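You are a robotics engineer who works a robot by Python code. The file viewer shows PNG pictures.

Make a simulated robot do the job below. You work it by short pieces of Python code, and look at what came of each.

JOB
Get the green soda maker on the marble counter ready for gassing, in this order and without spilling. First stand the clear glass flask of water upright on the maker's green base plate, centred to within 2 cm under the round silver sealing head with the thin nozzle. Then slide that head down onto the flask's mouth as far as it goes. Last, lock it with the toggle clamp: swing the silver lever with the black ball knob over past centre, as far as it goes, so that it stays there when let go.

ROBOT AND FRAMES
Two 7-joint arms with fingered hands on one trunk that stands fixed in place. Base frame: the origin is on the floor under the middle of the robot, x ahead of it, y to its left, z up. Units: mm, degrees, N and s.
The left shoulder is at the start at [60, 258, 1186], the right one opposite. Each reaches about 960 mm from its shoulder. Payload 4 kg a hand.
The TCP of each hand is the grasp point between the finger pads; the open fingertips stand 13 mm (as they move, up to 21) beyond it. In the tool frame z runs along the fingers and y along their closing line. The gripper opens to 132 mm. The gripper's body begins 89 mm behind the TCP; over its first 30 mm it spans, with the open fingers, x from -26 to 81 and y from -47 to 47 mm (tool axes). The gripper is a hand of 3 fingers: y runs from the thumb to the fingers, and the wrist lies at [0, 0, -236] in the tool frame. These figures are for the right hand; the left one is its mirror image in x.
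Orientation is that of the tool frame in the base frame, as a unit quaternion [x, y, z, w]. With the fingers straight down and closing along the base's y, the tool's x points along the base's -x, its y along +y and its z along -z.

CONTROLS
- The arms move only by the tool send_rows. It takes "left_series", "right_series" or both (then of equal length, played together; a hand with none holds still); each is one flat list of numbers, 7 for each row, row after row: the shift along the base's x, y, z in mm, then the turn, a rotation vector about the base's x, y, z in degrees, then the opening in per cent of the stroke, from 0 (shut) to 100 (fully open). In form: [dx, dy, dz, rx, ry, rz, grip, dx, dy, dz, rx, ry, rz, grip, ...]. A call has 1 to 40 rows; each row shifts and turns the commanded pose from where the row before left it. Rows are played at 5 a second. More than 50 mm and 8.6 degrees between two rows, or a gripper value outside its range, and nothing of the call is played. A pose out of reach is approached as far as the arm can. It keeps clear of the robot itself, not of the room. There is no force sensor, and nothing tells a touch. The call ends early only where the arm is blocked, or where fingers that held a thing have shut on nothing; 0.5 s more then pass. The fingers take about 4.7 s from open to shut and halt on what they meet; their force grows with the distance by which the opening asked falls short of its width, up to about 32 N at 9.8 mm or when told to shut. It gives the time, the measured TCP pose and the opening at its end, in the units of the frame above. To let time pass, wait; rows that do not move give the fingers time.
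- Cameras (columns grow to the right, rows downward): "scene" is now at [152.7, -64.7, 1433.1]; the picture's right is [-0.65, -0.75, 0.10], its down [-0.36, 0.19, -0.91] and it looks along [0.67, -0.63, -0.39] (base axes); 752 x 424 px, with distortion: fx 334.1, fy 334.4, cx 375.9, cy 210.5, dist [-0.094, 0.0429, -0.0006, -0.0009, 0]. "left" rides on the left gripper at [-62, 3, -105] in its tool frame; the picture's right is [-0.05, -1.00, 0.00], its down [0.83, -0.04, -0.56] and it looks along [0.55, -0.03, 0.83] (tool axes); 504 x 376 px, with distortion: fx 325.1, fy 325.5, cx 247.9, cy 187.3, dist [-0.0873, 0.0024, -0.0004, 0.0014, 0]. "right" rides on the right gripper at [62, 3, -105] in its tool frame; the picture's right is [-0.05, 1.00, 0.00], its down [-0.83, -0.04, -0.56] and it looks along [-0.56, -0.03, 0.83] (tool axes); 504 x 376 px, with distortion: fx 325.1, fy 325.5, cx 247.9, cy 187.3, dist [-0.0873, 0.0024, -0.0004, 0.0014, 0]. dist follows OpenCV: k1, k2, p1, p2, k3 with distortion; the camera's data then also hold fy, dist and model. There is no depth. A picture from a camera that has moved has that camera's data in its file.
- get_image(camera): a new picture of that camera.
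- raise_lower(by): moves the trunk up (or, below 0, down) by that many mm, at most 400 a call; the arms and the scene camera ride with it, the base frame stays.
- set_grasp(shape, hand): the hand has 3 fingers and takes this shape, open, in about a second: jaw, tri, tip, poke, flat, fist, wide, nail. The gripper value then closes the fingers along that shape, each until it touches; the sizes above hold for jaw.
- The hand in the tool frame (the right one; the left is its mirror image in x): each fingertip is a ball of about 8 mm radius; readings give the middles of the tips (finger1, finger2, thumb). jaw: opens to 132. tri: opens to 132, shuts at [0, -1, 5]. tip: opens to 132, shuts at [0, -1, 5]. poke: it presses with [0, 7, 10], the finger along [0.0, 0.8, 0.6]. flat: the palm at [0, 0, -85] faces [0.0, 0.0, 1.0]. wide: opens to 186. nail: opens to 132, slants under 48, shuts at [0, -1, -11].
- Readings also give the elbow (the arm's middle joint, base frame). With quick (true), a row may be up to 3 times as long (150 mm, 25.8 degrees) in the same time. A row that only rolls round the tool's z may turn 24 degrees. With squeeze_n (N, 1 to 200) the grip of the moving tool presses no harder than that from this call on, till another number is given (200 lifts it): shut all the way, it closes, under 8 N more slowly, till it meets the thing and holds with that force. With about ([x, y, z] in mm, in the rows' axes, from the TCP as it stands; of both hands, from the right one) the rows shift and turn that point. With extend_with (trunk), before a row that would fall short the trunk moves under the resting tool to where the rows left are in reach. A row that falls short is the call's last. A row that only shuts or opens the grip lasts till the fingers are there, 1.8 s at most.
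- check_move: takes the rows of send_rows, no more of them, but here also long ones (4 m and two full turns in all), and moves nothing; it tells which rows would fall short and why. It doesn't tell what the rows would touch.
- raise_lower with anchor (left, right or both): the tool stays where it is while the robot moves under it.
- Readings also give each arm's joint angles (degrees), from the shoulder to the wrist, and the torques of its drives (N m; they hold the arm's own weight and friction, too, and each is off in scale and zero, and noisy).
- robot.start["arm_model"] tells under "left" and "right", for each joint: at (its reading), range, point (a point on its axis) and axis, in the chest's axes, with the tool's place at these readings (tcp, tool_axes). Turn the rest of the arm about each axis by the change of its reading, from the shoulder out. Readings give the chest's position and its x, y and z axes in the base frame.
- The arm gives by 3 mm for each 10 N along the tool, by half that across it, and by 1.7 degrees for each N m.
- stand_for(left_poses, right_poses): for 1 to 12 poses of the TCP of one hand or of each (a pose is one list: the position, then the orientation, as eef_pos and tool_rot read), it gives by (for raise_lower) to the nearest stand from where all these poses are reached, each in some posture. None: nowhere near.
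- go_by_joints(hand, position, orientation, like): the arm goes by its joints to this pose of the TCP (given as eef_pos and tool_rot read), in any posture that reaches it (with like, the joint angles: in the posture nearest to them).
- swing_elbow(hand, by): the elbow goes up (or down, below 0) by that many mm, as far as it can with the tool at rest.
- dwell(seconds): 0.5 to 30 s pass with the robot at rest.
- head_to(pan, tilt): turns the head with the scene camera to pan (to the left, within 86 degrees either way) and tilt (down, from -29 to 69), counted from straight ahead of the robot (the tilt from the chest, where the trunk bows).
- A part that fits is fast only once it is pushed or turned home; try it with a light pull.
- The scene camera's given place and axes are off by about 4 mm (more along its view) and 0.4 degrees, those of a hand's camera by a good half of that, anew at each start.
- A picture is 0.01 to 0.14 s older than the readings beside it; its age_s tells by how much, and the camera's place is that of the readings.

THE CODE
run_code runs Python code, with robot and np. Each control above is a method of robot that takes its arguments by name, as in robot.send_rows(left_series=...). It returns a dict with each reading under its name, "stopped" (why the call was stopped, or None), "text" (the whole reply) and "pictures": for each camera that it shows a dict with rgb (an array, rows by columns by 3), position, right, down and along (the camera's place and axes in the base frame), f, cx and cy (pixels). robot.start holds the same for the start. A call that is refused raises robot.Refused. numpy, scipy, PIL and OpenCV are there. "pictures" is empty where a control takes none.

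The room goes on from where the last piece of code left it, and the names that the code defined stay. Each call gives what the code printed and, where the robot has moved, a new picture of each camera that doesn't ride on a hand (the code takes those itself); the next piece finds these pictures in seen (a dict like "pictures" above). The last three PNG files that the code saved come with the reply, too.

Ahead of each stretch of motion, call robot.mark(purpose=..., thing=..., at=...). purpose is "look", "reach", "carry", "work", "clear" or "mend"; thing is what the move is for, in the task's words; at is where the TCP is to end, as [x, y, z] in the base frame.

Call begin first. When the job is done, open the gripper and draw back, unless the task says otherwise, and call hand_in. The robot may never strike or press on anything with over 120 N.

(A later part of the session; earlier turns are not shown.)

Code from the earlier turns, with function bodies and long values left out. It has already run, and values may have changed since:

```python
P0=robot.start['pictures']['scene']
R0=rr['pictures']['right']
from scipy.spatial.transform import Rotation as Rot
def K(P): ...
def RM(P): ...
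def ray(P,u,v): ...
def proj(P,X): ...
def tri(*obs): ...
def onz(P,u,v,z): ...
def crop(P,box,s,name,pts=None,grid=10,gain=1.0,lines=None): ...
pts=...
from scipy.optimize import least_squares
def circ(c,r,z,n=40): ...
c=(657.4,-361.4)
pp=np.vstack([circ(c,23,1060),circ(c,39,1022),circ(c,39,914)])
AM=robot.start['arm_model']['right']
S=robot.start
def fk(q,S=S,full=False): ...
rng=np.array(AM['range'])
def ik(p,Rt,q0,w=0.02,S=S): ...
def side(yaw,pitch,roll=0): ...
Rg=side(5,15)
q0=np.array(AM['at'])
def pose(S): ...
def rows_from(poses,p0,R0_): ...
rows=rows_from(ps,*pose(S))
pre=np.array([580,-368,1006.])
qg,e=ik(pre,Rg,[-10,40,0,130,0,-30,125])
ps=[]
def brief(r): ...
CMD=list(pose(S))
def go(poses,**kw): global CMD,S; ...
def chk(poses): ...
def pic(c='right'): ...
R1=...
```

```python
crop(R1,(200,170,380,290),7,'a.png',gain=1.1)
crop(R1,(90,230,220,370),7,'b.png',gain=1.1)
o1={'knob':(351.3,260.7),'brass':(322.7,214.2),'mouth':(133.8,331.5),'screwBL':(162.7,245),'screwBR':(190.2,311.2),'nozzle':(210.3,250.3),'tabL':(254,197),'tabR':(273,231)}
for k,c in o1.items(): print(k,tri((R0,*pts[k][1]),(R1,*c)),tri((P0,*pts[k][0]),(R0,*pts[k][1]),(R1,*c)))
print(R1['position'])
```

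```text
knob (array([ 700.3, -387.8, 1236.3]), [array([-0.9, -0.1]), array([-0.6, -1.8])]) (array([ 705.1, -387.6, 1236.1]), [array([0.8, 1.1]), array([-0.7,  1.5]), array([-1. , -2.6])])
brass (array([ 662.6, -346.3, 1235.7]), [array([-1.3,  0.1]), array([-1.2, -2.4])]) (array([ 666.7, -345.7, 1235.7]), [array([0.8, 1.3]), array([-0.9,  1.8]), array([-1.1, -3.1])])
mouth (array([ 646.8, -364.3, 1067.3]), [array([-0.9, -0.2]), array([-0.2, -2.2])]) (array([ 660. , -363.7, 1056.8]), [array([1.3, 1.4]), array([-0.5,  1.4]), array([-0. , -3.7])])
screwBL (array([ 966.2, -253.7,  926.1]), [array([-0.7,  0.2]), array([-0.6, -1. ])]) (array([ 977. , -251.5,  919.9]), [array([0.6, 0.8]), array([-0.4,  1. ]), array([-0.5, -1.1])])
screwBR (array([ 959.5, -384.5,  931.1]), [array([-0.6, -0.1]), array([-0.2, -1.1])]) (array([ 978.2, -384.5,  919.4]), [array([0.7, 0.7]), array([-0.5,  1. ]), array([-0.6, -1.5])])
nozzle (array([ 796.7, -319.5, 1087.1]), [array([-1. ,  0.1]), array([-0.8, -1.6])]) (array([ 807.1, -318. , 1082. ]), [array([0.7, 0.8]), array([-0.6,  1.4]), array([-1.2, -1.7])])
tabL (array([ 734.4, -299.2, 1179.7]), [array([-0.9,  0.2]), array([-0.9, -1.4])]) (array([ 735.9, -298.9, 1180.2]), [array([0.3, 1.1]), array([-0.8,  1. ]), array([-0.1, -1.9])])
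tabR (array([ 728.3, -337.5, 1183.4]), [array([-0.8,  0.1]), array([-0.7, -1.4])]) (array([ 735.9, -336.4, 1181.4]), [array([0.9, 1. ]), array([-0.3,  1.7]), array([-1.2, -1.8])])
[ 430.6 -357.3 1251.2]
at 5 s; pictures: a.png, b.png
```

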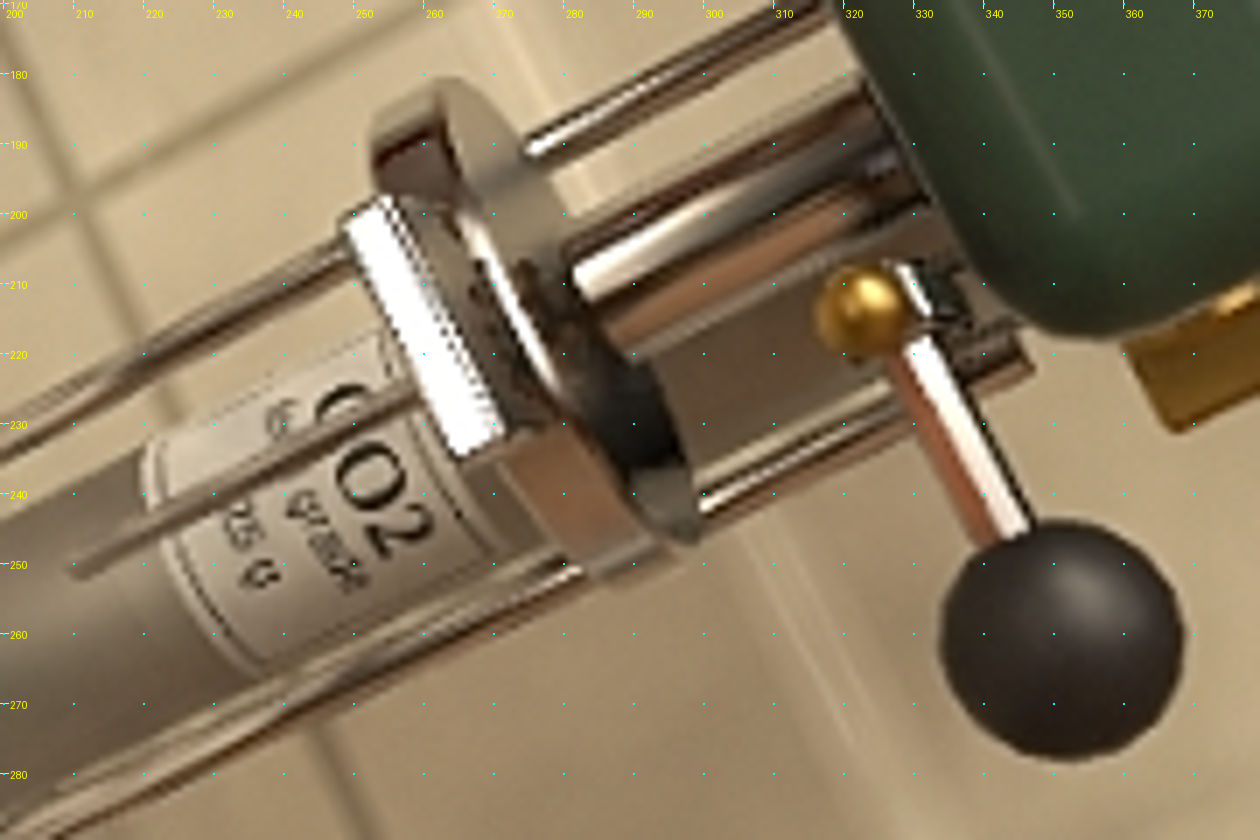

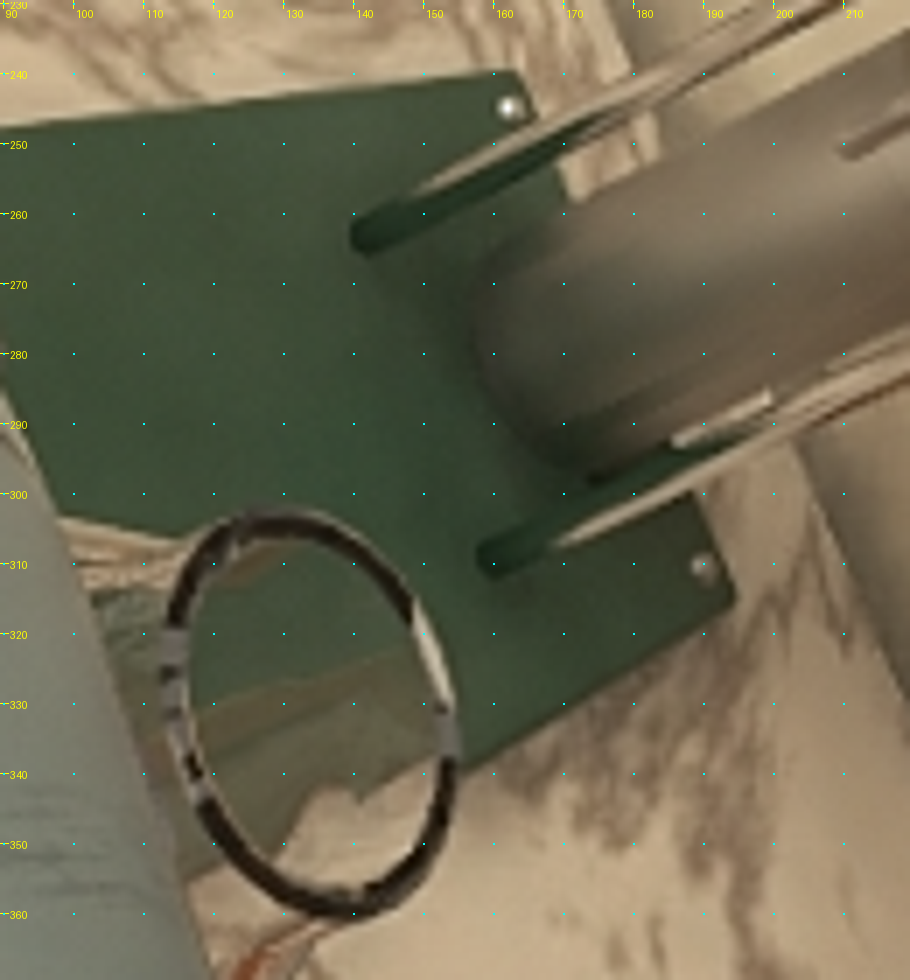

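```python
if chk(ps[17:]):
    r=go(ps[17:])
    R2=pic();crop(R2,(0,0,504,376),2,'r.png',grid=50)
```

```text
every row is in reach
right fingertips at the last pose, as now bent (base frame): [[593.0, -440.0, 1017.0], [587.0, -441.0, 994.0], [576.0, -292.0, 1006.0]]
stopped None t 8.0
  right_eef_pos [577.9, -367.5, 1008.0]
  right_tool_rot [0.792, 0.035, 0.608, -0.031]
  right_finger_gap 131.8
  right_fingertips [[11.5, 74.2, 5.4], [-12.2, 74.3, 5.8], [0.7, -75.3, 3.8]]
  right_joint angles [-12.5, 131.8, -4.7, 138.7, 163.1, 50.3, 51.4]
  right_joint torques [13.87, 6.83, 5.56, -3.16, -0.36, 0.47, -0.11]
  right_elbow [171.9, -513.3, 1383.1]
  chest position [24.6, -2.5, 1190.6]
  err [-2.2  0.8  2. ] [ 0.43 -0.02  0.37]
at 8 s; pictures: scene, r.png
```

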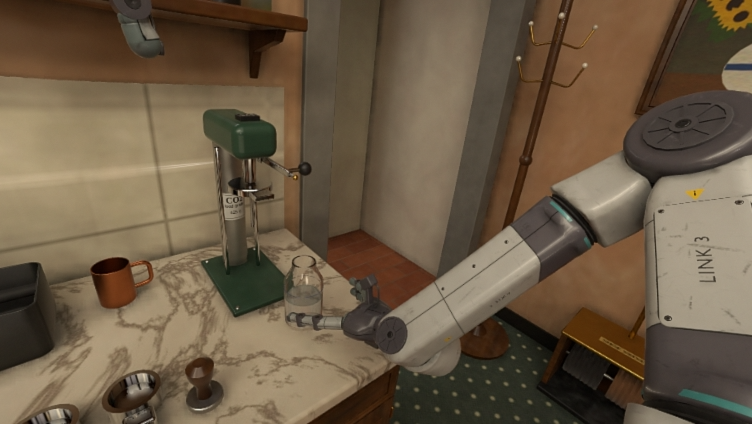

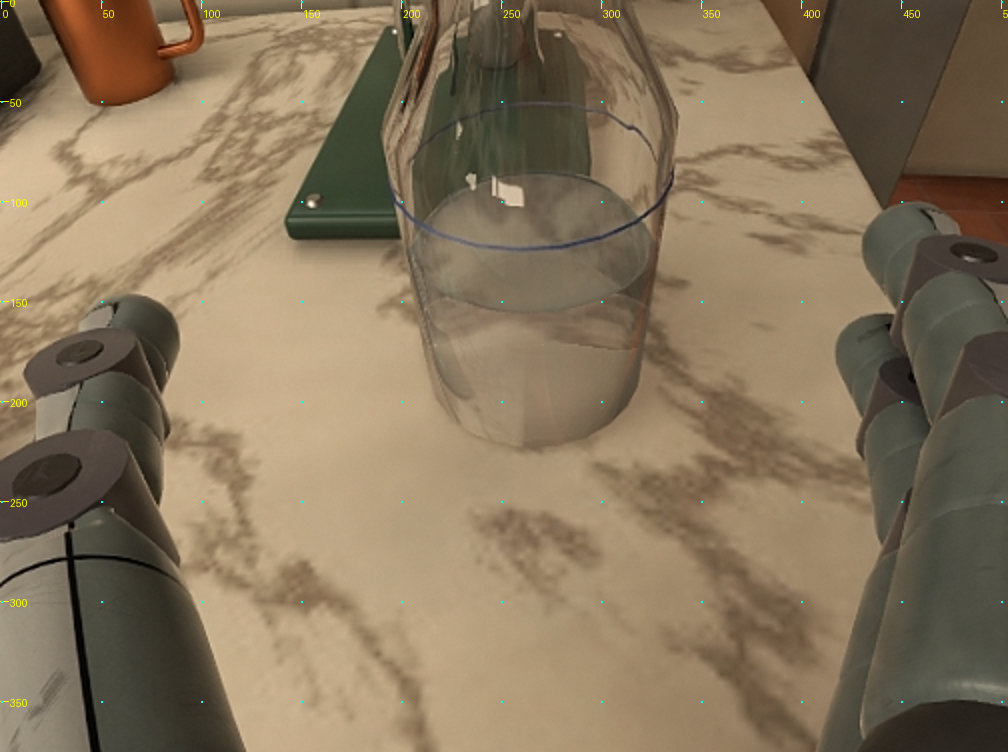

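```python
P2=seen['scene']
crop(R2,(130,0,350,240),5,'a.png',grid=20)
views={'P0':(P0,'s'),'R0':(R0,'r'),'R1':(R1,'r'),'R2':(R2,'r')}
obs={k:{'P0':a,'R0':b} for k,(a,b) in pts.items() if k not in('corner','cornerB')}
for k,c in {'knob':(351.2,261),'brass':(322.7,214.2),'mouth':(133.8,331.5),'screwBL':(162.4,245),'screwBR':(190.,310.7),'nozzle':(209.8,251.2),'tabL':(255.6,197.2),'tabR':(272.2,231.5),'postL':(141.8,263),'postR':(159.8,309.2),'headc':(280.7,213.7)}.items(): obs[k]['R1']=c
obs['screwFL']['R2']=(156.6,100.3);obs['screwBL']['R2']=(196.3,15.3)
obs['postL']['P0']=(227.5,273.5);obs['postR']['P0']=(257.5,264.0)
def corr(P,x):
    Q=dict(P);M=RM(P);Q['position']=np.array(P['position'])+M.T@x[:3];M2=Rot.from_rotvec(np.radians(x[3:6])).as_matrix()@M
    Q['right'],Q['down'],Q['along']=M2;return Q
def BA():
    global cal,X,VV
    ks=list(obs);vk=list(views);n0=12+6*len(vk)
    X0=np.array([tri(*[(views[v][0],*uv) for v,uv in obs[k].items()])[0] for k in ks])
    def mk(x): return {v:corr(views[v][0],(x[:6] if views[v][1]=='s' else x[6:12])+x[12+6*i:18+6*i]) for i,v in enumerate(vk)}
    def f(x):
        V=mk(x);r=[x[:6]/[2.5,2.5,4,.3,.3,.3],x[6:12]/[1.5,1.5,2.5,.2,.2,.2],x[12:n0]/np.tile([.5,.5,.5,.08,.08,.08],len(vk))]
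        Y=dict(zip(ks,x[n0:].reshape(-1,3)))
        for k in ks:
            for v,uv in obs[k].items(): r.append((proj(V[v],Y[k])[0]-uv)/.4)
        r.append(np.array([Y['screwFL'][2]-Y['screwBL'][2],Y['screwBR'][2]-Y['screwBL'][2],Y['postL'][2]-Y['postR'][2],Y['tabL'][2]-Y['tabR'][2],*(Y['nozzle']-Y['headc'])[:2]])/.5)
        return np.concatenate(r)
    s=least_squares(f,np.r_[np.zeros(n0),X0.ravel()],loss='soft_l1',x_scale='jac',diff_step=None)
    cal={'s':s.x[:6],'r':s.x[6:12]};X=dict(zip(ks,s.x[n0:].reshape(-1,3)));VV=mk(s.x)
    print('cost',s.cost,{k:v.round(2) for k,v in cal.items()})
    for k in ks: print(k,X[k].round(1),max(np.abs(proj(VV[v],X[k])[0]-uv).max() for v,uv in obs[k].items()).round(1))
BA()
def ik_el(p,Rt,q0,ez):
    def f(q):
        a,b,J=fk(q,S,True);return np.r_[a-p,Rot.from_matrix(b@Rt.T).as_rotvec()*300,(J[3][2]-ez)*.2,.002*(q-np.array(q0))]
    r=least_squares(f,q0);return r.x.round(1)
for p in (pre,np.array([657,-362,985]),np.array([804,-317,1000])):
    q=np.array(S['right_joint angles'])
    for ez in (1380,1300,1200,1100,1000):
        q=ik_el(p,Rg,q,ez);print(p,ez,q)
```

```text
cost 11.598138816765006 {'s': array([ 1.11,  1.73, -0.49,  0.26, -0.08, -0.16]), 'r': array([-1.96,  0.45,  2.01,  0.08,  0.01, -0.13])}
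knob [ 707.  -389.3 1233. ] 0.1
brass [ 667.9 -347.2 1232.8] 0.2
mouth [ 663.7 -365.3 1050.8] 0.5
screwFL [ 761.4 -252.8  914.3] 0.5
screwBL [ 981.5 -251.8  914.3] 0.4
screwBR [ 982.3 -385.7  914.3] 0.3
postL [ 893.6 -279.   919.1] 0.2
postR [ 892.9 -359.2  919.1] 0.5
nozzle [ 811.1 -319.6 1077.2] 0.3
tabL [ 737.3 -300.6 1178.2] 0.5
tabR [ 737.6 -337.8 1178.1] 0.4
headc [ 811.1 -319.1 1179.7] 0.5
[ 580. -368. 1006.] 1380 [-13.8 131.6  -3.9 137.7 163.4  50.2  50.9]
[ 580. -368. 1006.] 1300 [ -3.2 112.   -6.4 136.2 171.9  40.9  26.4]
[ 580. -368. 1006.] 1200 [ 57.9  95.4 -60.4 133.6 186.3  34.1  -3.5]
[ 580. -368. 1006.] 1100 [ 153.4  107.1 -150.   130.6  202.5   31.9  -34.8]
[ 580. -368. 1006.] 1000 [ 166.2  125.8 -156.8  128.3  216.    35.   -64.9]
[ 657 -362  985] 1380 [-30.6 144.3   5.6 123.8 163.9  51.8  63.1]
[ 657 -362  985] 1300 [-32.2 119.9  18.6 122.6 170.3  41.4  33.8]
[ 657 -362  985] 1200 [-60.6 100.7  55.8 120.4 182.6  34.3   2.7]
[ 657 -362  985] 1100 [-155.7  104.5  158.1  117.6  197.3   31.5  -29.1]
[ 657 -362  985] 1000 [-171.4  123.1  181.1  115.3  210.6   33.4  -60.8]
[ 804 -317 1000] 1380 [-44.  172.3   4.5  95.9 171.3  42.7  86.2]
[ 804 -317 1000] 1300 [-51.2 140.1  36.   94.1 180.   33.2  37.3]
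[ 804 -317 1000] 1200 [-74.9 124.4  72.7  91.7 192.5  29.5  -1.9]
[ 804 -317 1000] 1100 [-109.1  123.2  117.1   89.8  203.    30.   -35.3]
[ 804 -317 1000] 1000 [-134.3  135.7  153.8   88.7  209.4   33.9  -66.7]
at 8 s; pictures: a.png
```

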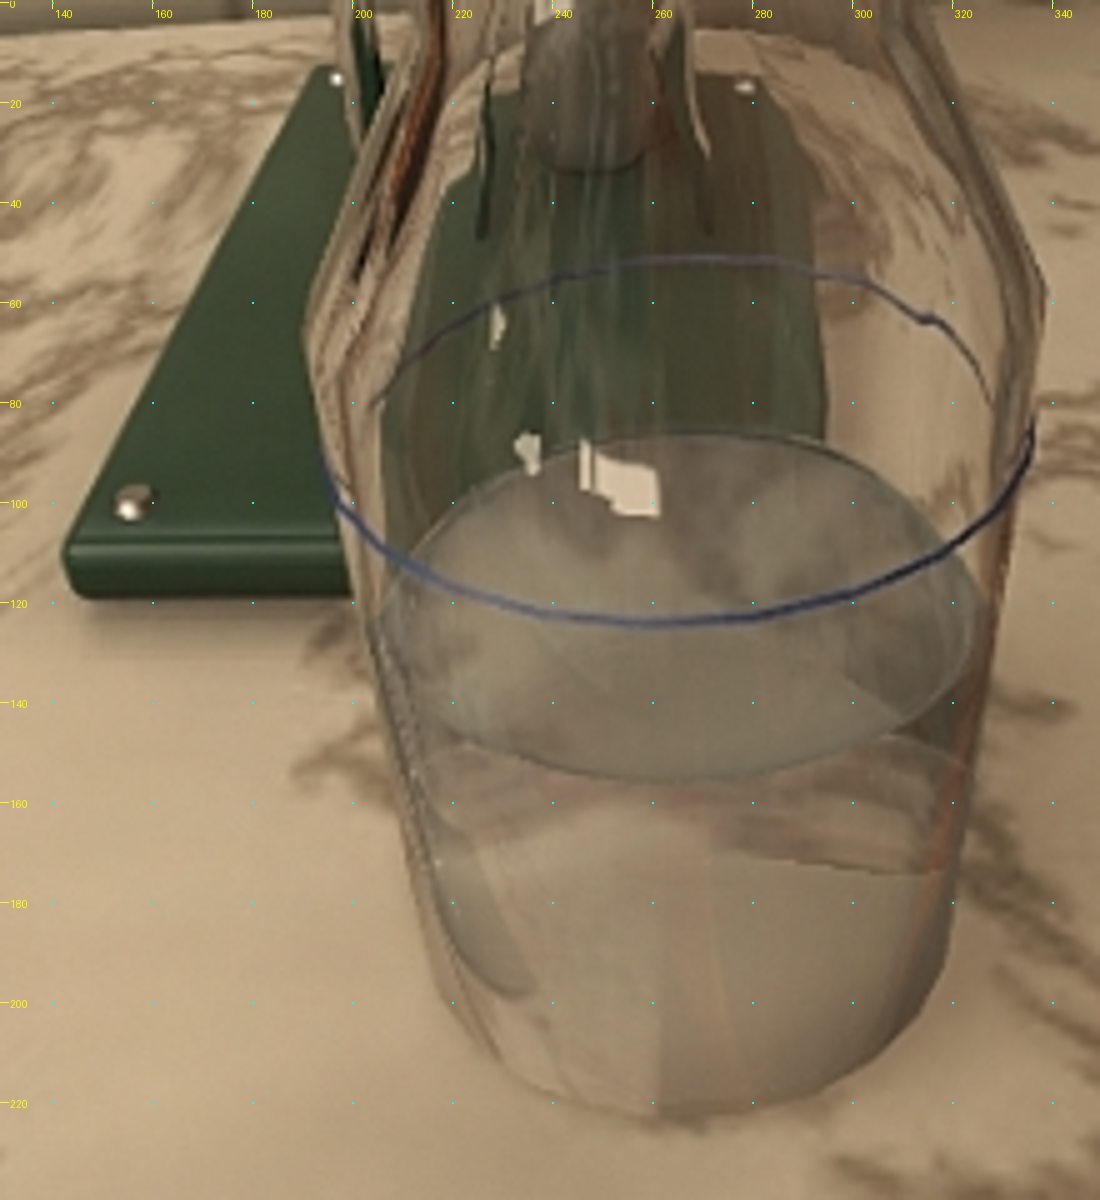

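```python
V=VV['R2'];c=X['mouth'][:2]
def axdist(V,u,v,c):
    o,d=ray(V,u,v);n=np.array([-d[1],d[0]]);n/=np.linalg.norm(n);t=(c-o[:2])@d[:2]/(d[:2]@d[:2]);return ((o[:2]-c)@n).round(1),(o[2]+t*d[2]).round(1)
for uv in [(190.3,66),(198.6,115),(207.5,160),(214,192),(338.5,58),(331.3,115),(324,160),(319.5,190)]: print(uv,axdist(V,*uv,c))
for z in (900,903,906,909): print(z,np.linalg.norm(onz(V,262,223.5,z)[:2]-c),onz(V,170,119.3,z),onz(V,170,107,z+12),onz(VV['P0'],260,307.8,z),onz(VV['R0'],297,213,z),np.linalg.norm(onz(VV['P0'],302,330,z)[:2]-c))
for yaw,pit in ((5,15),(0,8),(-5,5),(-10,8),(-5,0),(-10,3),(-15,5)):
  for p in (np.array([663,-365,975]),np.array([811,-319,995])):
    q=np.array(S['right_joint angles'])
    for ez in (1330,1280):
        q=ik_el(p,side(yaw,pit),q,ez);print(yaw,pit,p,ez,q)
```

```text
(190.3, 66) (np.float64(39.4), np.float64(1008.3))
(198.6, 115) (np.float64(40.2), np.float64(976.6))
(207.5, 160) (np.float64(40.4), np.float64(939.0))
(214, 192) (np.float64(40.5), np.float64(905.2))
(338.5, 58) (np.float64(-40.9), np.float64(1009.6))
(331.3, 115) (np.float64(-41.7), np.float64(973.6))
(324, 160) (np.float64(-41.5), np.float64(936.3))
(319.5, 190) (np.float64(-41.8), np.float64(905.1))
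900 36.12384048412497 [ 749.3 -266.5  900. ] [ 753.1 -268.4  912. ] [ 749.6 -301.2  900. ] [ 747.6 -278.3  900. ] 35.87492335114284
903 38.219062606297754 [ 745.4 -268.2  903. ] [ 748.8 -270.2  915. ] [ 746.2 -299.9  903. ] [ 745.2 -278.7  903. ] 39.08899525755407
906 40.315774105003975 [ 741.4 -270.   906. ] [ 744.5 -272.   918. ] [ 742.8 -298.5  906. ] [ 742.8 -279.2  906. ] 42.22175305730926
909 42.41457060084489 [ 737.4 -271.7  909. ] [ 740.2 -273.8  921. ] [ 739.4 -297.2  909. ] [ 740.4 -279.6  909. ] 45.355300817211294
5 15 [ 663 -365  975] 1330 [-33.1 129.5  13.6 121.6 165.4  45.5  47. ]
5 15 [ 663 -365  975] 1280 [-36.8 116.9  23.1 120.7 170.   40.1  30.6]
5 15 [ 811 -319  995] 1330 [-47.6 151.3  23.7  93.1 174.6  35.7  56.4]
5 15 [ 811 -319  995] 1280 [-55.2 137.3  41.7  91.9 181.1  31.6  31.2]
0 8 [ 663 -365  975] 1330 [-39.3 136.1  14.1 121.9 163.8  61.5  54.1]
0 8 [ 663 -365  975] 1280 [-43.1 121.8  24.2 122.1 162.9  55.4  39.6]
0 8 [ 811 -319  995] 1330 [-49.5 160.2  18.   93.2 176.3  49.6  66. ]
0 8 [ 811 -319  995] 1280 [-56.5 142.1  38.1  93.6 174.2  45.4  42.5]
-5 5 [ 663 -365  975] 1330 [-42.8 141.4  15.5 121.  168.7  70.4  56.1]
-5 5 [ 663 -365  975] 1280 [-47.2 125.9  26.3 121.7 164.9  65.1  41.3]
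-5 5 [ 811 -319  995] 1330 [-50.6 169.7  12.5  91.2 184.8  55.8  71.6]
-5 5 [ 811 -319  995] 1280 [-57.5 146.1  37.   92.7 176.9  53.5  44.3]
-10 8 [ 663 -365  975] 1330 [-42.7 140.6  19.6 120.4 177.7  69.7  50.4]
-10 8 [ 663 -365  975] 1280 [-48.2 126.5  30.6 121.1 174.2  66.8  36.3]
-10 8 [ 811 -319  995] 1330 [-50.3 165.1  19.4  89.9 192.8  53.4  59. ]
-10 8 [ 811 -319  995] 1280 [-57.9 146.6  40.2  91.2 186.3  54.4  37.1]
-5 0 [ 663 -365  975] 1330 [-46.  148.9  12.3 119.5 167.4  79.2  64. ]
-5 0 [ 663 -365  975] 1280 [-49.8 130.   24.2 120.8 159.8  72.3  47.1]
-5 0 [ 811 -319  995] 1330 [-53.3 174.8   8.2  89.9 184.8  62.3  78.1]
-5 0 [ 811 -319  995] 1280 [-58.2 150.4  32.3  92.1 172.8  59.9  52.4]
-10 3 [ 663 -365  975] 1330 [-45.4 146.6  16.8 119.5 175.   77.1  57.7]
-10 3 [ 663 -365  975] 1280 [-50.3 130.1  28.4 120.6 168.6  73.   42.2]
-10 3 [ 811 -319  995] 1330 [-51.9 176.9   8.9  88.6 194.2  58.6  73.6]
-10 3 [ 811 -319  995] 1280 [-58.5 203.6 -18.2  86.3 206.7  52.  101.9]
-15 5 [ 663 -365  975] 1330 [-45.7 146.8  20.3 118.4 182.7  77.5  54. ]
-15 5 [ 663 -365  975] 1280 [-51.5 131.5  32.  119.6 176.2  75.7  39.1]
-15 5 [ 811 -319  995] 1330 [-51.4 178.9   9.5  86.5 203.5  56.3  68.8]
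-15 5 [ 811 -319  995] 1280 [-58.  206.5 -19.5  84.3 216.1  45.8  97.3]
at 8 s; pictures: none, as the robot has not moved
```

```python
def seg(p1,R1_,g,n,p0=None,R0_=None,ease=False):
    p0=CMD[0] if p0 is None else np.array(p0,float);R0_=CMD[1] if R0_ is None else R0_
    rv=Rot.from_matrix(R1_@R0_.T).as_rotvec();ss=np.linspace(0,1,n+1)[1:]
    if ease: ss=(1-np.cos(np.pi*ss))/2
    return [(p0+(np.array(p1)-p0)*s,Rot.from_rotvec(rv*s).as_matrix()@R0_,g) for s in ss]
for yaw,pit in ((10,5),(15,8),(15,4),(18,8),(18,4),(22,8)):
  for p in (np.array([663,-365,975]),np.array([811,-319,995])):
    q=np.array(S['right_joint angles'])
    for ez in (1350,1300,1250):
        q=ik_el(p,side(yaw,pit),q,ez);print(yaw,pit,p,ez,q)
  a=seg([663,-366,978],side(yaw,pit),100,5);chk(a+seg([811,-319,997],side(yaw,pit),100,8,*a[-1][:2]))
```

```text
10 5 [ 663 -365  975] 1350 [-39.6 146.3   2.4 120.7 147.9  66.6  73.4]
10 5 [ 663 -365  975] 1300 [-39.3 126.1  12.6 121.2 144.4  53.9  56.7]
10 5 [ 663 -365  975] 1250 [-44.2 113.2  23.9 121.1 144.8  44.9  44.4]
10 5 [ 811 -319  995] 1350 [-50.5 169.4   3.9  93.4 160.7  56.4  90.3]
10 5 [ 811 -319  995] 1300 [-56.2 190.2 -15.5  91.4 170.3  63.3 112.2]
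10 5 [ 811 -319  995] 1250 [-64.8 202.9 -31.7  89.8 178.6  65.6 127.3]
every row is in reach
right fingertips at the last pose, as now bent (base frame): [[829.0, -389.0, 1009.0], [827.0, -389.0, 986.0], [801.0, -243.0, 998.0]]
15 8 [ 663 -365  975] 1350 [-36.4 141.2   1.2 120.4 139.9  58.   74. ]
15 8 [ 663 -365  975] 1300 [-35.7 123.3  10.4 120.6 138.8  45.   59. ]
15 8 [ 663 -365  975] 1250 [-39.9 110.8  21.4 120.2 141.6  35.5  46.1]
15 8 [ 811 -319  995] 1350 [-49.5 167.9   2.1  93.5 151.6  53.4  95.5]
15 8 [ 811 -319  995] 1300 [-56.4 189.9 -18.9  91.5 162.   63.8 118.1]
15 8 [ 811 -319  995] 1250 [-65.1 201.6 -34.5  89.9 170.3  67.7 132. ]
every row is in reach
right fingertips at the last pose, as now bent (base frame): [[836.0, -387.0, 1009.0], [832.0, -388.0, 985.0], [794.0, -244.0, 998.0]]
15 4 [ 663 -365  975] 1350 [-40.6 148.6  -1.6 119.2 140.3  68.9  79.9]
15 4 [ 663 -365  975] 1300 [-38.9 126.1   9.4 120.  134.8  52.8  63.4]
15 4 [ 663 -365  975] 1250 [-42.8 112.7  20.4 120.  134.4  42.3  52.4]
15 4 [ 811 -319  995] 1350 [-51.5 167.5   2.6  92.7 152.   58.3  94.5]
15 4 [ 811 -319  995] 1300 [-52.9 148.9  20.2  93.5 145.1  47.7  76.5]
15 4 [ 811 -319  995] 1250 [-60.9 134.   40.3  93.8 143.2  36.8  58.9]
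every row is in reach
right fingertips at the last pose, as now bent (base frame): [[835.0, -387.0, 1010.0], [833.0, -388.0, 986.0], [794.0, -244.0, 998.0]]
18 8 [ 663 -365  975] 1350 [-36.4 141.3  -0.6 119.6 134.6  57.8  77.5]
18 8 [ 663 -365  975] 1300 [-35.2 123.    8.6 119.8 132.7  43.5  63.4]
18 8 [ 663 -365  975] 1250 [-38.9 110.5  19.4 119.5 135.1  33.2  51.2]
18 8 [ 811 -319  995] 1350 [-49.9 166.9   1.2  92.9 146.2  54.1  98.4]
18 8 [ 811 -319  995] 1300 [-51.9 145.1  22.5  93.6 140.4  39.6  76.6]
18 8 [ 811 -319  995] 1250 [-60.3 131.7  42.4  93.3 142.2  28.5  57.9]
every row is in reach
right fingertips at the last pose, as now bent (base frame): [[839.0, -386.0, 1009.0], [836.0, -387.0, 985.0], [790.0, -245.0, 998.0]]
18 4 [ 663 -365  975] 1350 [-40.9 149.5  -3.7 118.3 136.   69.5  83.2]
18 4 [ 663 -365  975] 1300 [-38.5 125.9   7.7 119.1 129.3  51.5  67.3]
18 4 [ 663 -365  975] 1250 [-42.  112.4  18.6 119.2 128.3  40.3  57.1]
18 4 [ 811 -319  995] 1350 [-51.9 166.5   1.7  92.  146.9  58.8  97.2]
18 4 [ 811 -319  995] 1300 [-56.5 183.  -13.8  90.1 156.6  67.4 112.6]
18 4 [ 811 -319  995] 1250 [-65.3 197.1 -31.   88.  168.1  72.6 127.9]
every row is in reach
right fingertips at the last pose, as now bent (base frame): [[838.0, -386.0, 1010.0], [837.0, -386.0, 986.0], [790.0, -245.0, 998.0]]
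22 8 [ 663 -365  975] 1350 [-36.7 142.   -3.  118.2 127.7  58.3  82.5]
22 8 [ 663 -365  975] 1300 [-34.8 123.    6.4 118.5 124.1  42.4  70. ]
22 8 [ 663 -365  975] 1250 [-38.  110.3  17.  118.5 124.9  31.1  59.6]
22 8 [ 811 -319  995] 1350 [-50.6 165.6  -0.   91.7 139.2  55.1 102.3]
22 8 [ 811 -319  995] 1300 [-51.9 145.9  19.4  92.5 131.6  40.6  85. ]
22 8 [ 811 -319  995] 1250 [-60.1 131.8  39.9  92.6 130.5  27.7  68.7]
every row is in reach
right fingertips at the last pose, as now bent (base frame): [[844.0, -383.0, 1009.0], [841.0, -385.0, 985.0], [785.0, -246.0, 998.0]]
at 8 s; pictures: scene
```

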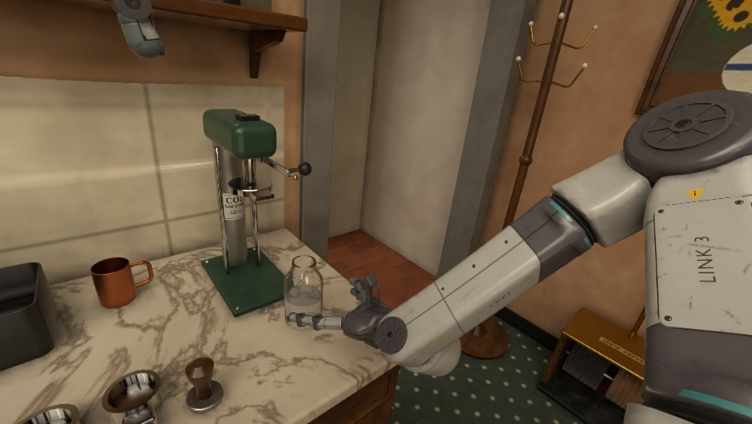

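```python
Rg=side(16,7)
fc=np.array([663.5,-366,979.]);pg=fc-7*Rg[:,2]
robot.mark(purpose='reach',thing='clear glass flask of water',at=pg.round().tolist())
r=go(seg(pg,Rg,100,7,ease=True))
R3=pic();crop(corr(R3,cal['r']),(0,0,504,376),2,'r.png',grid=50,pts=np.vstack([circ(fc,41,905.5),circ(fc,41,1009)]))
crop(seen['scene'],(240,220,480,400),4,'s.png',grid=20)
```

```text
stopped None t 9.8
  right_eef_pos [654.3, -366.5, 981.5]
  right_tool_rot [0.742, 0.103, 0.655, -0.093]
  right_finger_gap 131.8
  right_fingertips [[11.5, 74.2, 5.4], [-12.2, 74.3, 5.8], [0.7, -75.3, 3.8]]
  right_joint angles [-32.9, 120.6, 8.5, 122.5, 136.3, 44.2, 58.7]
  right_joint torques [17.26, 6.85, 6.82, -1.83, -0.46, 0.64, -0.07]
  right_elbow [198.1, -548.7, 1297.9]
  chest position [25.1, -2.3, 1191.2]
  err [-2.5  1.4  1.6] [ 0.14  0.15 -0.04]
at 10 s; pictures: scene, r.png, s.png
```

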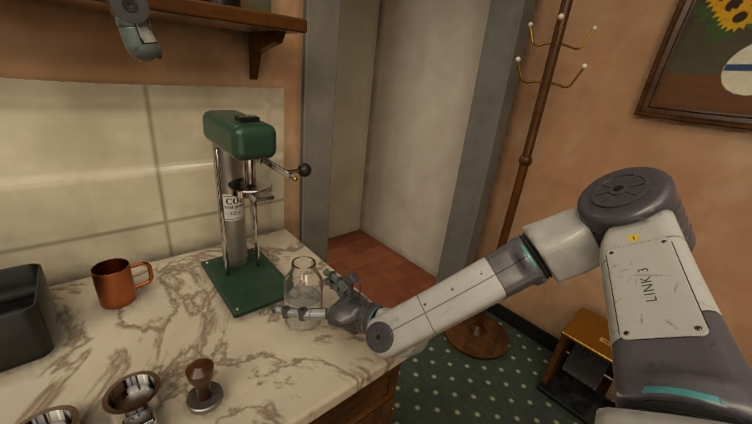

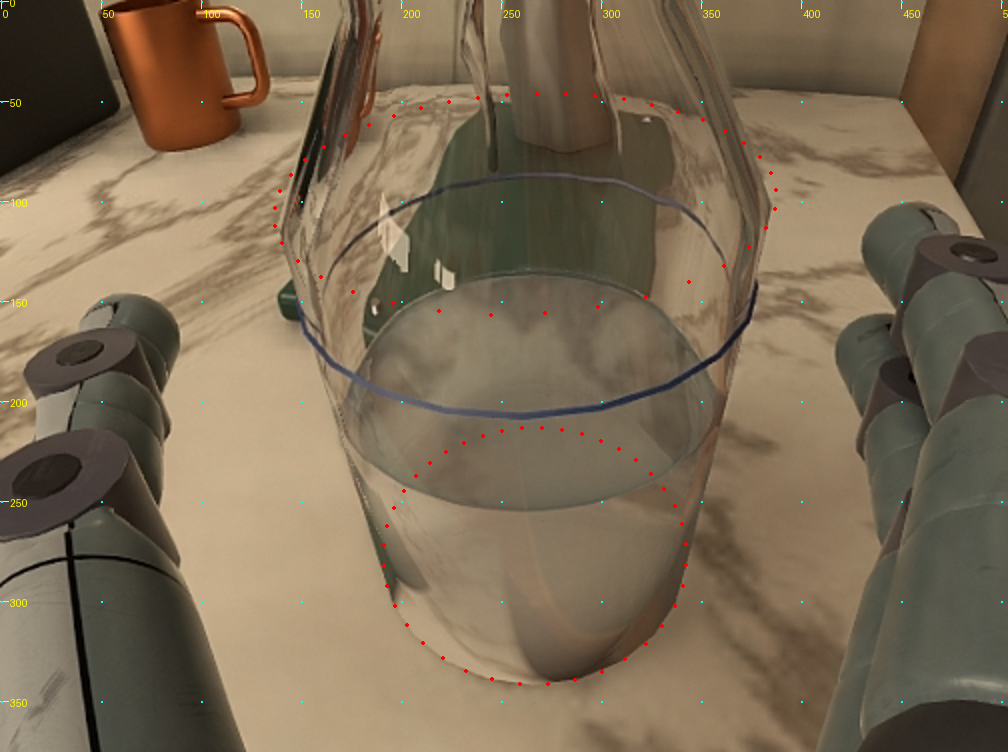

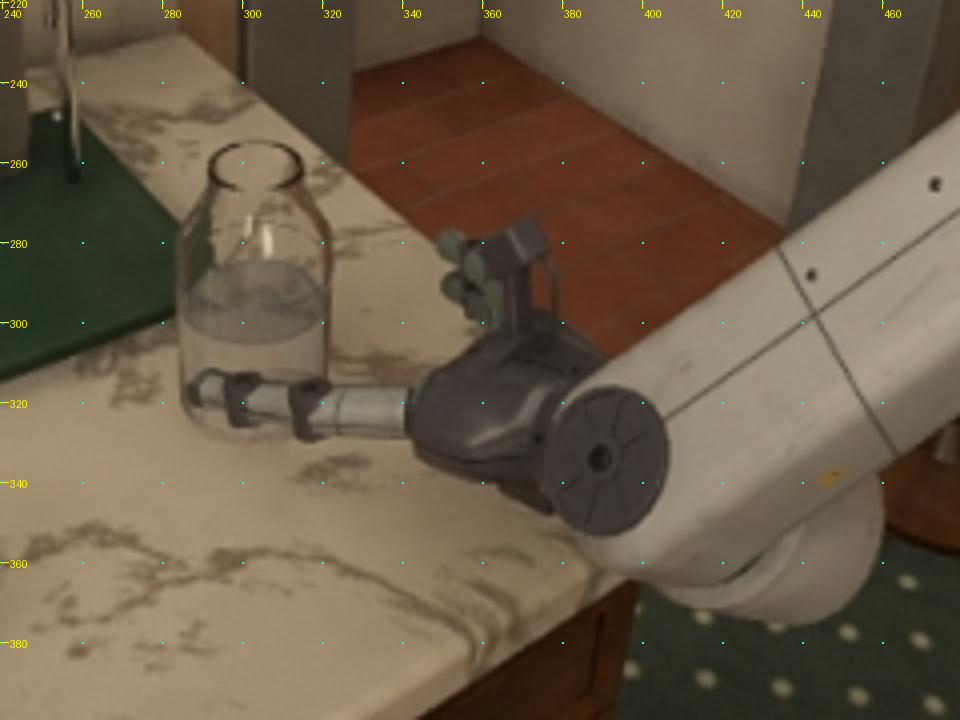

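```python
pg2=pg+np.array([3,-1.2,0])
r=go([(pg2,Rg,80),(pg2,Rg,0)],squeeze_n=25)
R4=pic();crop(corr(R4,cal['r']),(0,0,504,376),2,'r.png',grid=50,pts=np.vstack([circ(fc,41,905.5),circ(fc,41,1009)]))
P4=pic('scene');crop(corr(P4,cal['s']),(240,220,400,350),6,'s.png',grid=20,pts=circ(fc,23,1051))
```

```text
stopped None t 13.0
  right_eef_pos [658.8, -366.6, 980.8]
  right_tool_rot [0.743, 0.102, 0.655, -0.093]
  right_finger_gap 74.3
  right_fingertips [[12.5, 46.6, 5.0], [-12.5, 44.9, 5.3], [-0.4, -45.6, 3.9]]
  right_joint angles [-33.4, 120.8, 9.0, 121.9, 136.5, 44.1, 58.9]
  right_joint torques [16.59, 7.36, 7.03, -1.83, -0.49, 0.69, -0.11]
  right_elbow [203.0, -548.7, 1297.3]
  chest position [25.2, -2.3, 1191.2]
  err [-1.   2.5  0.9] [ 0.21  0.23 -0.13]
at 13 s; pictures: scene, r.png, s.png
```

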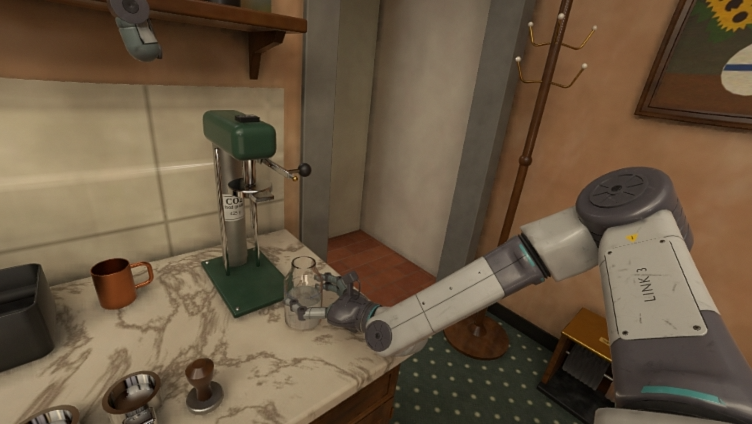

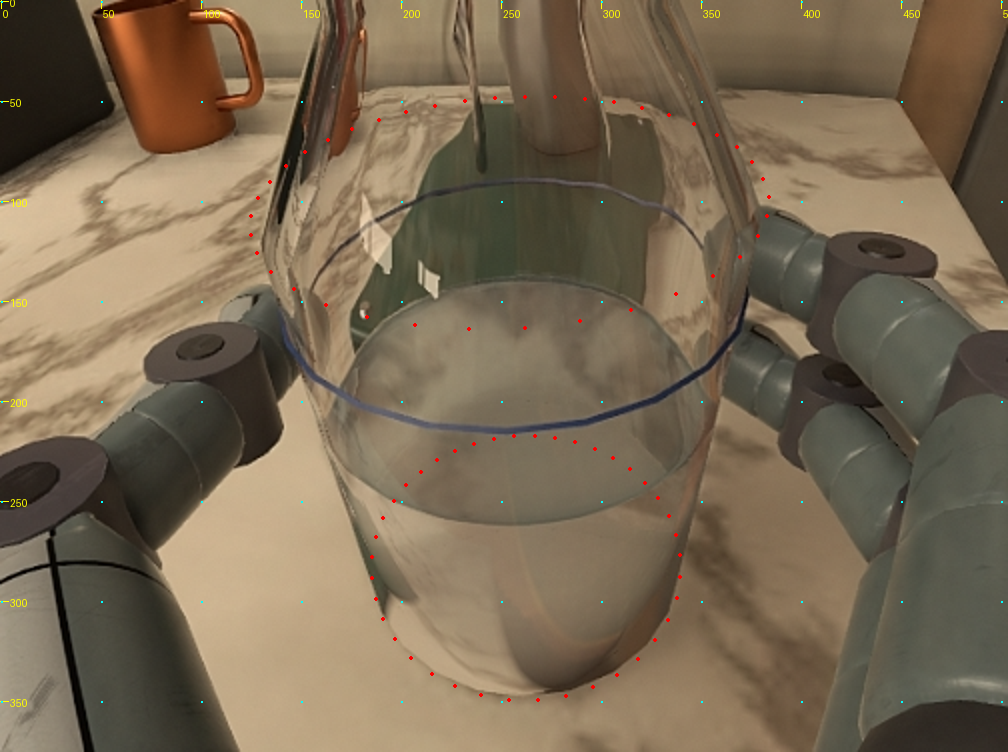

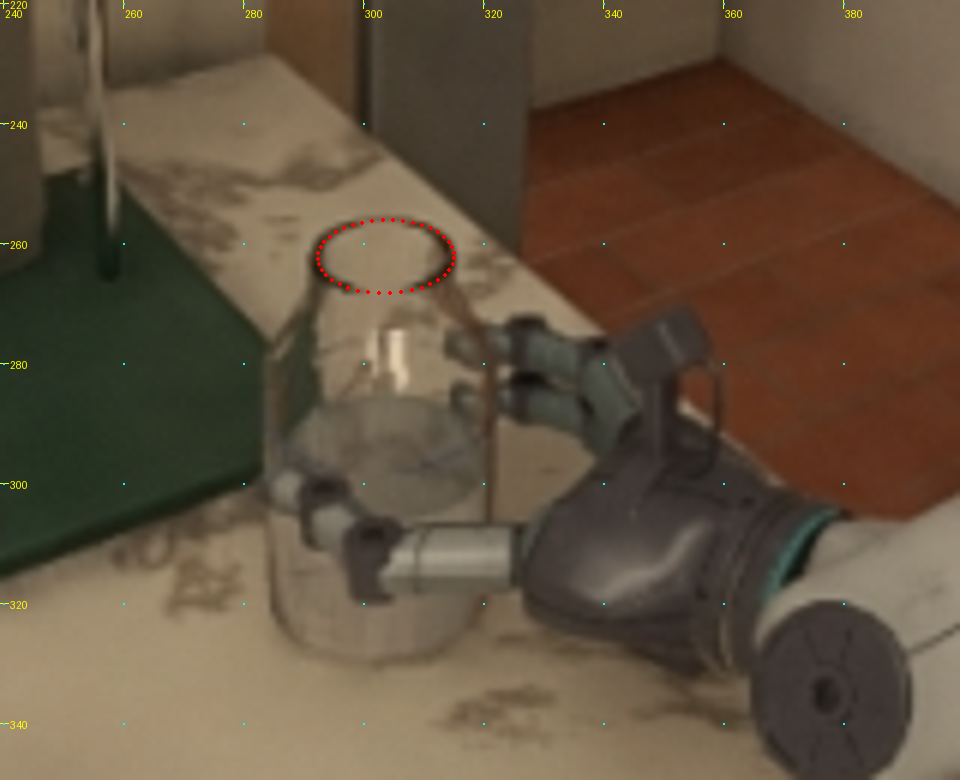

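```python
pG,RG=pose(S)
fc=np.array([664.3,-365.6,979.])
mouth_t=RG.T@(np.r_[fc[:2],1051]-pG);base_t=RG.T@(np.r_[fc[:2],905.]-pG)
hc=np.array([811,-319.3]);dxy=hc-fc[:2]
robot.mark(purpose='carry',thing='clear glass flask of water',at=(pG+np.r_[dxy,12]).round().tolist())
u=np.r_[dxy/np.linalg.norm(dxy),0];Z=np.array([0,0,1.])
r=go([(pg2+u*a+Z*b,Rg,0) for a,b in ((0,3),(1,9),(4,15),(10,19),(17,20),(22,20))])
p,R=pose(S);print(p+R@mouth_t,p+R@base_t)
def show(box=(200,170,380,350),s=6):
    global Rn,Pn
    p,R=pose(S);m=p+R@mouth_t;b=p+R@base_t;print('mouth',m.round(1),'base',b.round(1))
    pp=np.vstack([circ(m,23,m[2],16),circ(b,40,b[2],24),X['nozzle'],X['knob'],X['screwFL'],X['screwBL'],X['screwBR']])
    Rn=pic();crop(corr(Rn,cal['r']),(0,0,504,376),2,'r.png',grid=50,pts=pp)
    Pn=pic('scene');crop(corr(Pn,cal['s']),box,s,'s.png',grid=10,pts=pp)
show();R5,P5=Rn,Pn
```

```text
stopped None t 14.7
  right_eef_pos [679.9, -360.7, 1000.8]
  right_tool_rot [0.744, 0.103, 0.654, -0.094]
  right_finger_gap 73.6
  right_fingertips [[12.5, 46.6, 5.0], [-12.5, 44.9, 5.3], [-0.4, -45.6, 3.9]]
  right_joint angles [-32.9, 123.3, 11.6, 120.1, 139.9, 41.8, 59.1]
  right_joint torques [21.57, 7.05, 9.94, -5.06, -1.03, 1.62, -0.05]
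  right_elbow [209.0, -537.3, 1309.7]
  chest position [24.9, -1.5, 1191.1]
  err [-0.9  1.8  0.9] [0.19 0.39 0.02]
[ 685.5946201  -359.66944211 1070.98403844] [ 685.18398945 -359.70124337  924.98461937]
mouth [ 685.6 -359.7 1071. ] base [ 685.2 -359.7  925. ]
at 15 s; pictures: scene, r.png, s.png
```

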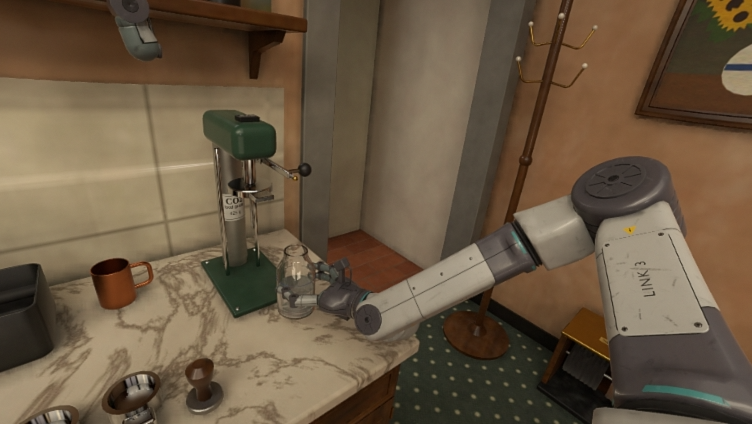

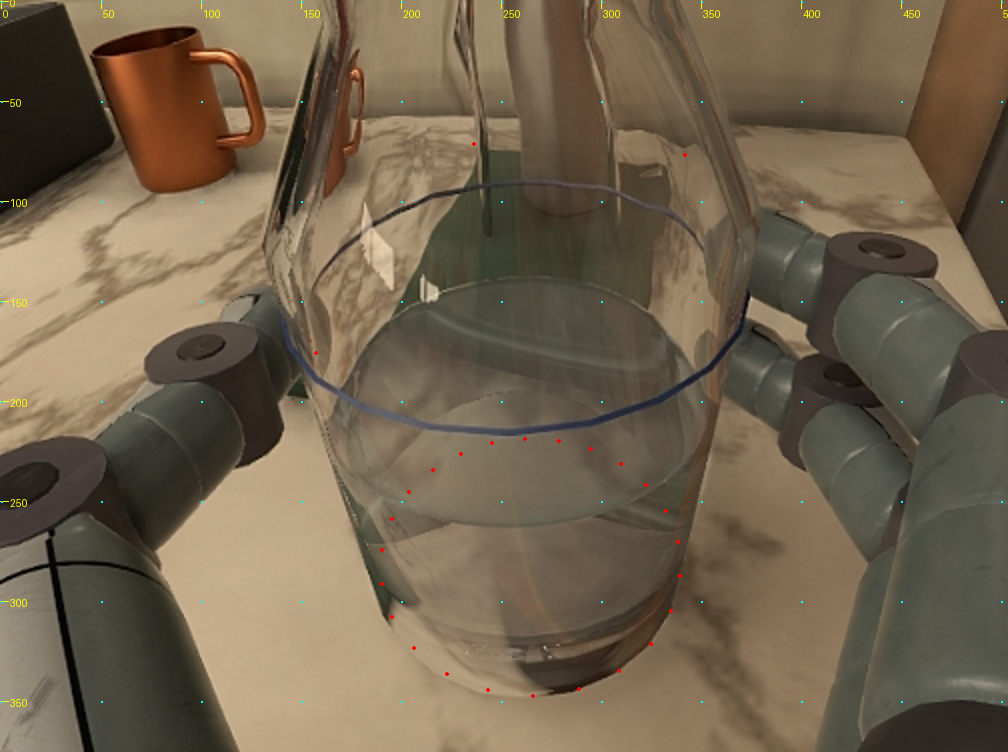

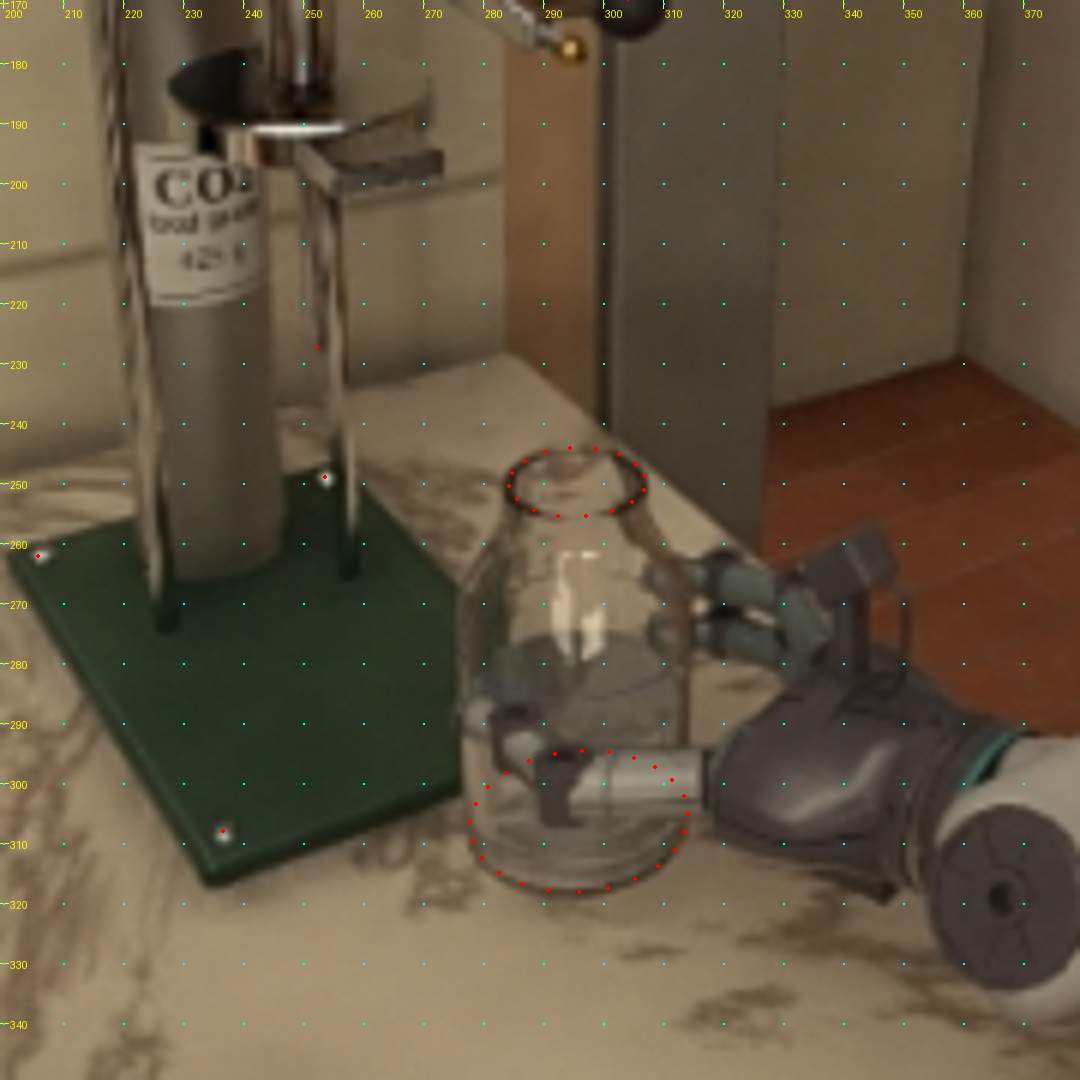

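```python
p,R=pose(S);m=p+R@mouth_t
tgt=CMD[0]+np.r_[hc-m[:2],-2.0]
a=seg(tgt,Rg,0,13,ease=True)
if chk(a):
    r=go(a);show();R6,P6=Rn,Pn
```

```text
every row is in reach
right fingertips at the last pose, as now bent (base frame): [[824.0, -363.0, 1010.0], [821.0, -363.0, 986.0], [796.0, -276.0, 999.0]]
stopped None t 17.9
  right_eef_pos [805.4, -320.5, 998.0]
  right_tool_rot [0.744, 0.103, 0.654, -0.094]
  right_finger_gap 73.7
  right_fingertips [[12.5, 46.6, 5.0], [-12.5, 44.9, 5.3], [-0.4, -45.6, 3.9]]
  right_joint angles [-53.2, 137.9, 30.6, 96.3, 145.1, 36.6, 64.5]
  right_joint torques [30.35, 3.68, 9.83, -7.34, -0.88, 1.67, -0.06]
  right_elbow [303.8, -476.1, 1285.4]
  chest position [25.8, -2.7, 1190.7]
  err [-0.8  1.6  0.1] [0.19 0.39 0.02]
mouth [ 811.1 -319.5 1068.2] base [ 810.7 -319.5  922.2]
at 18 s; pictures: scene, r.png, s.png
```

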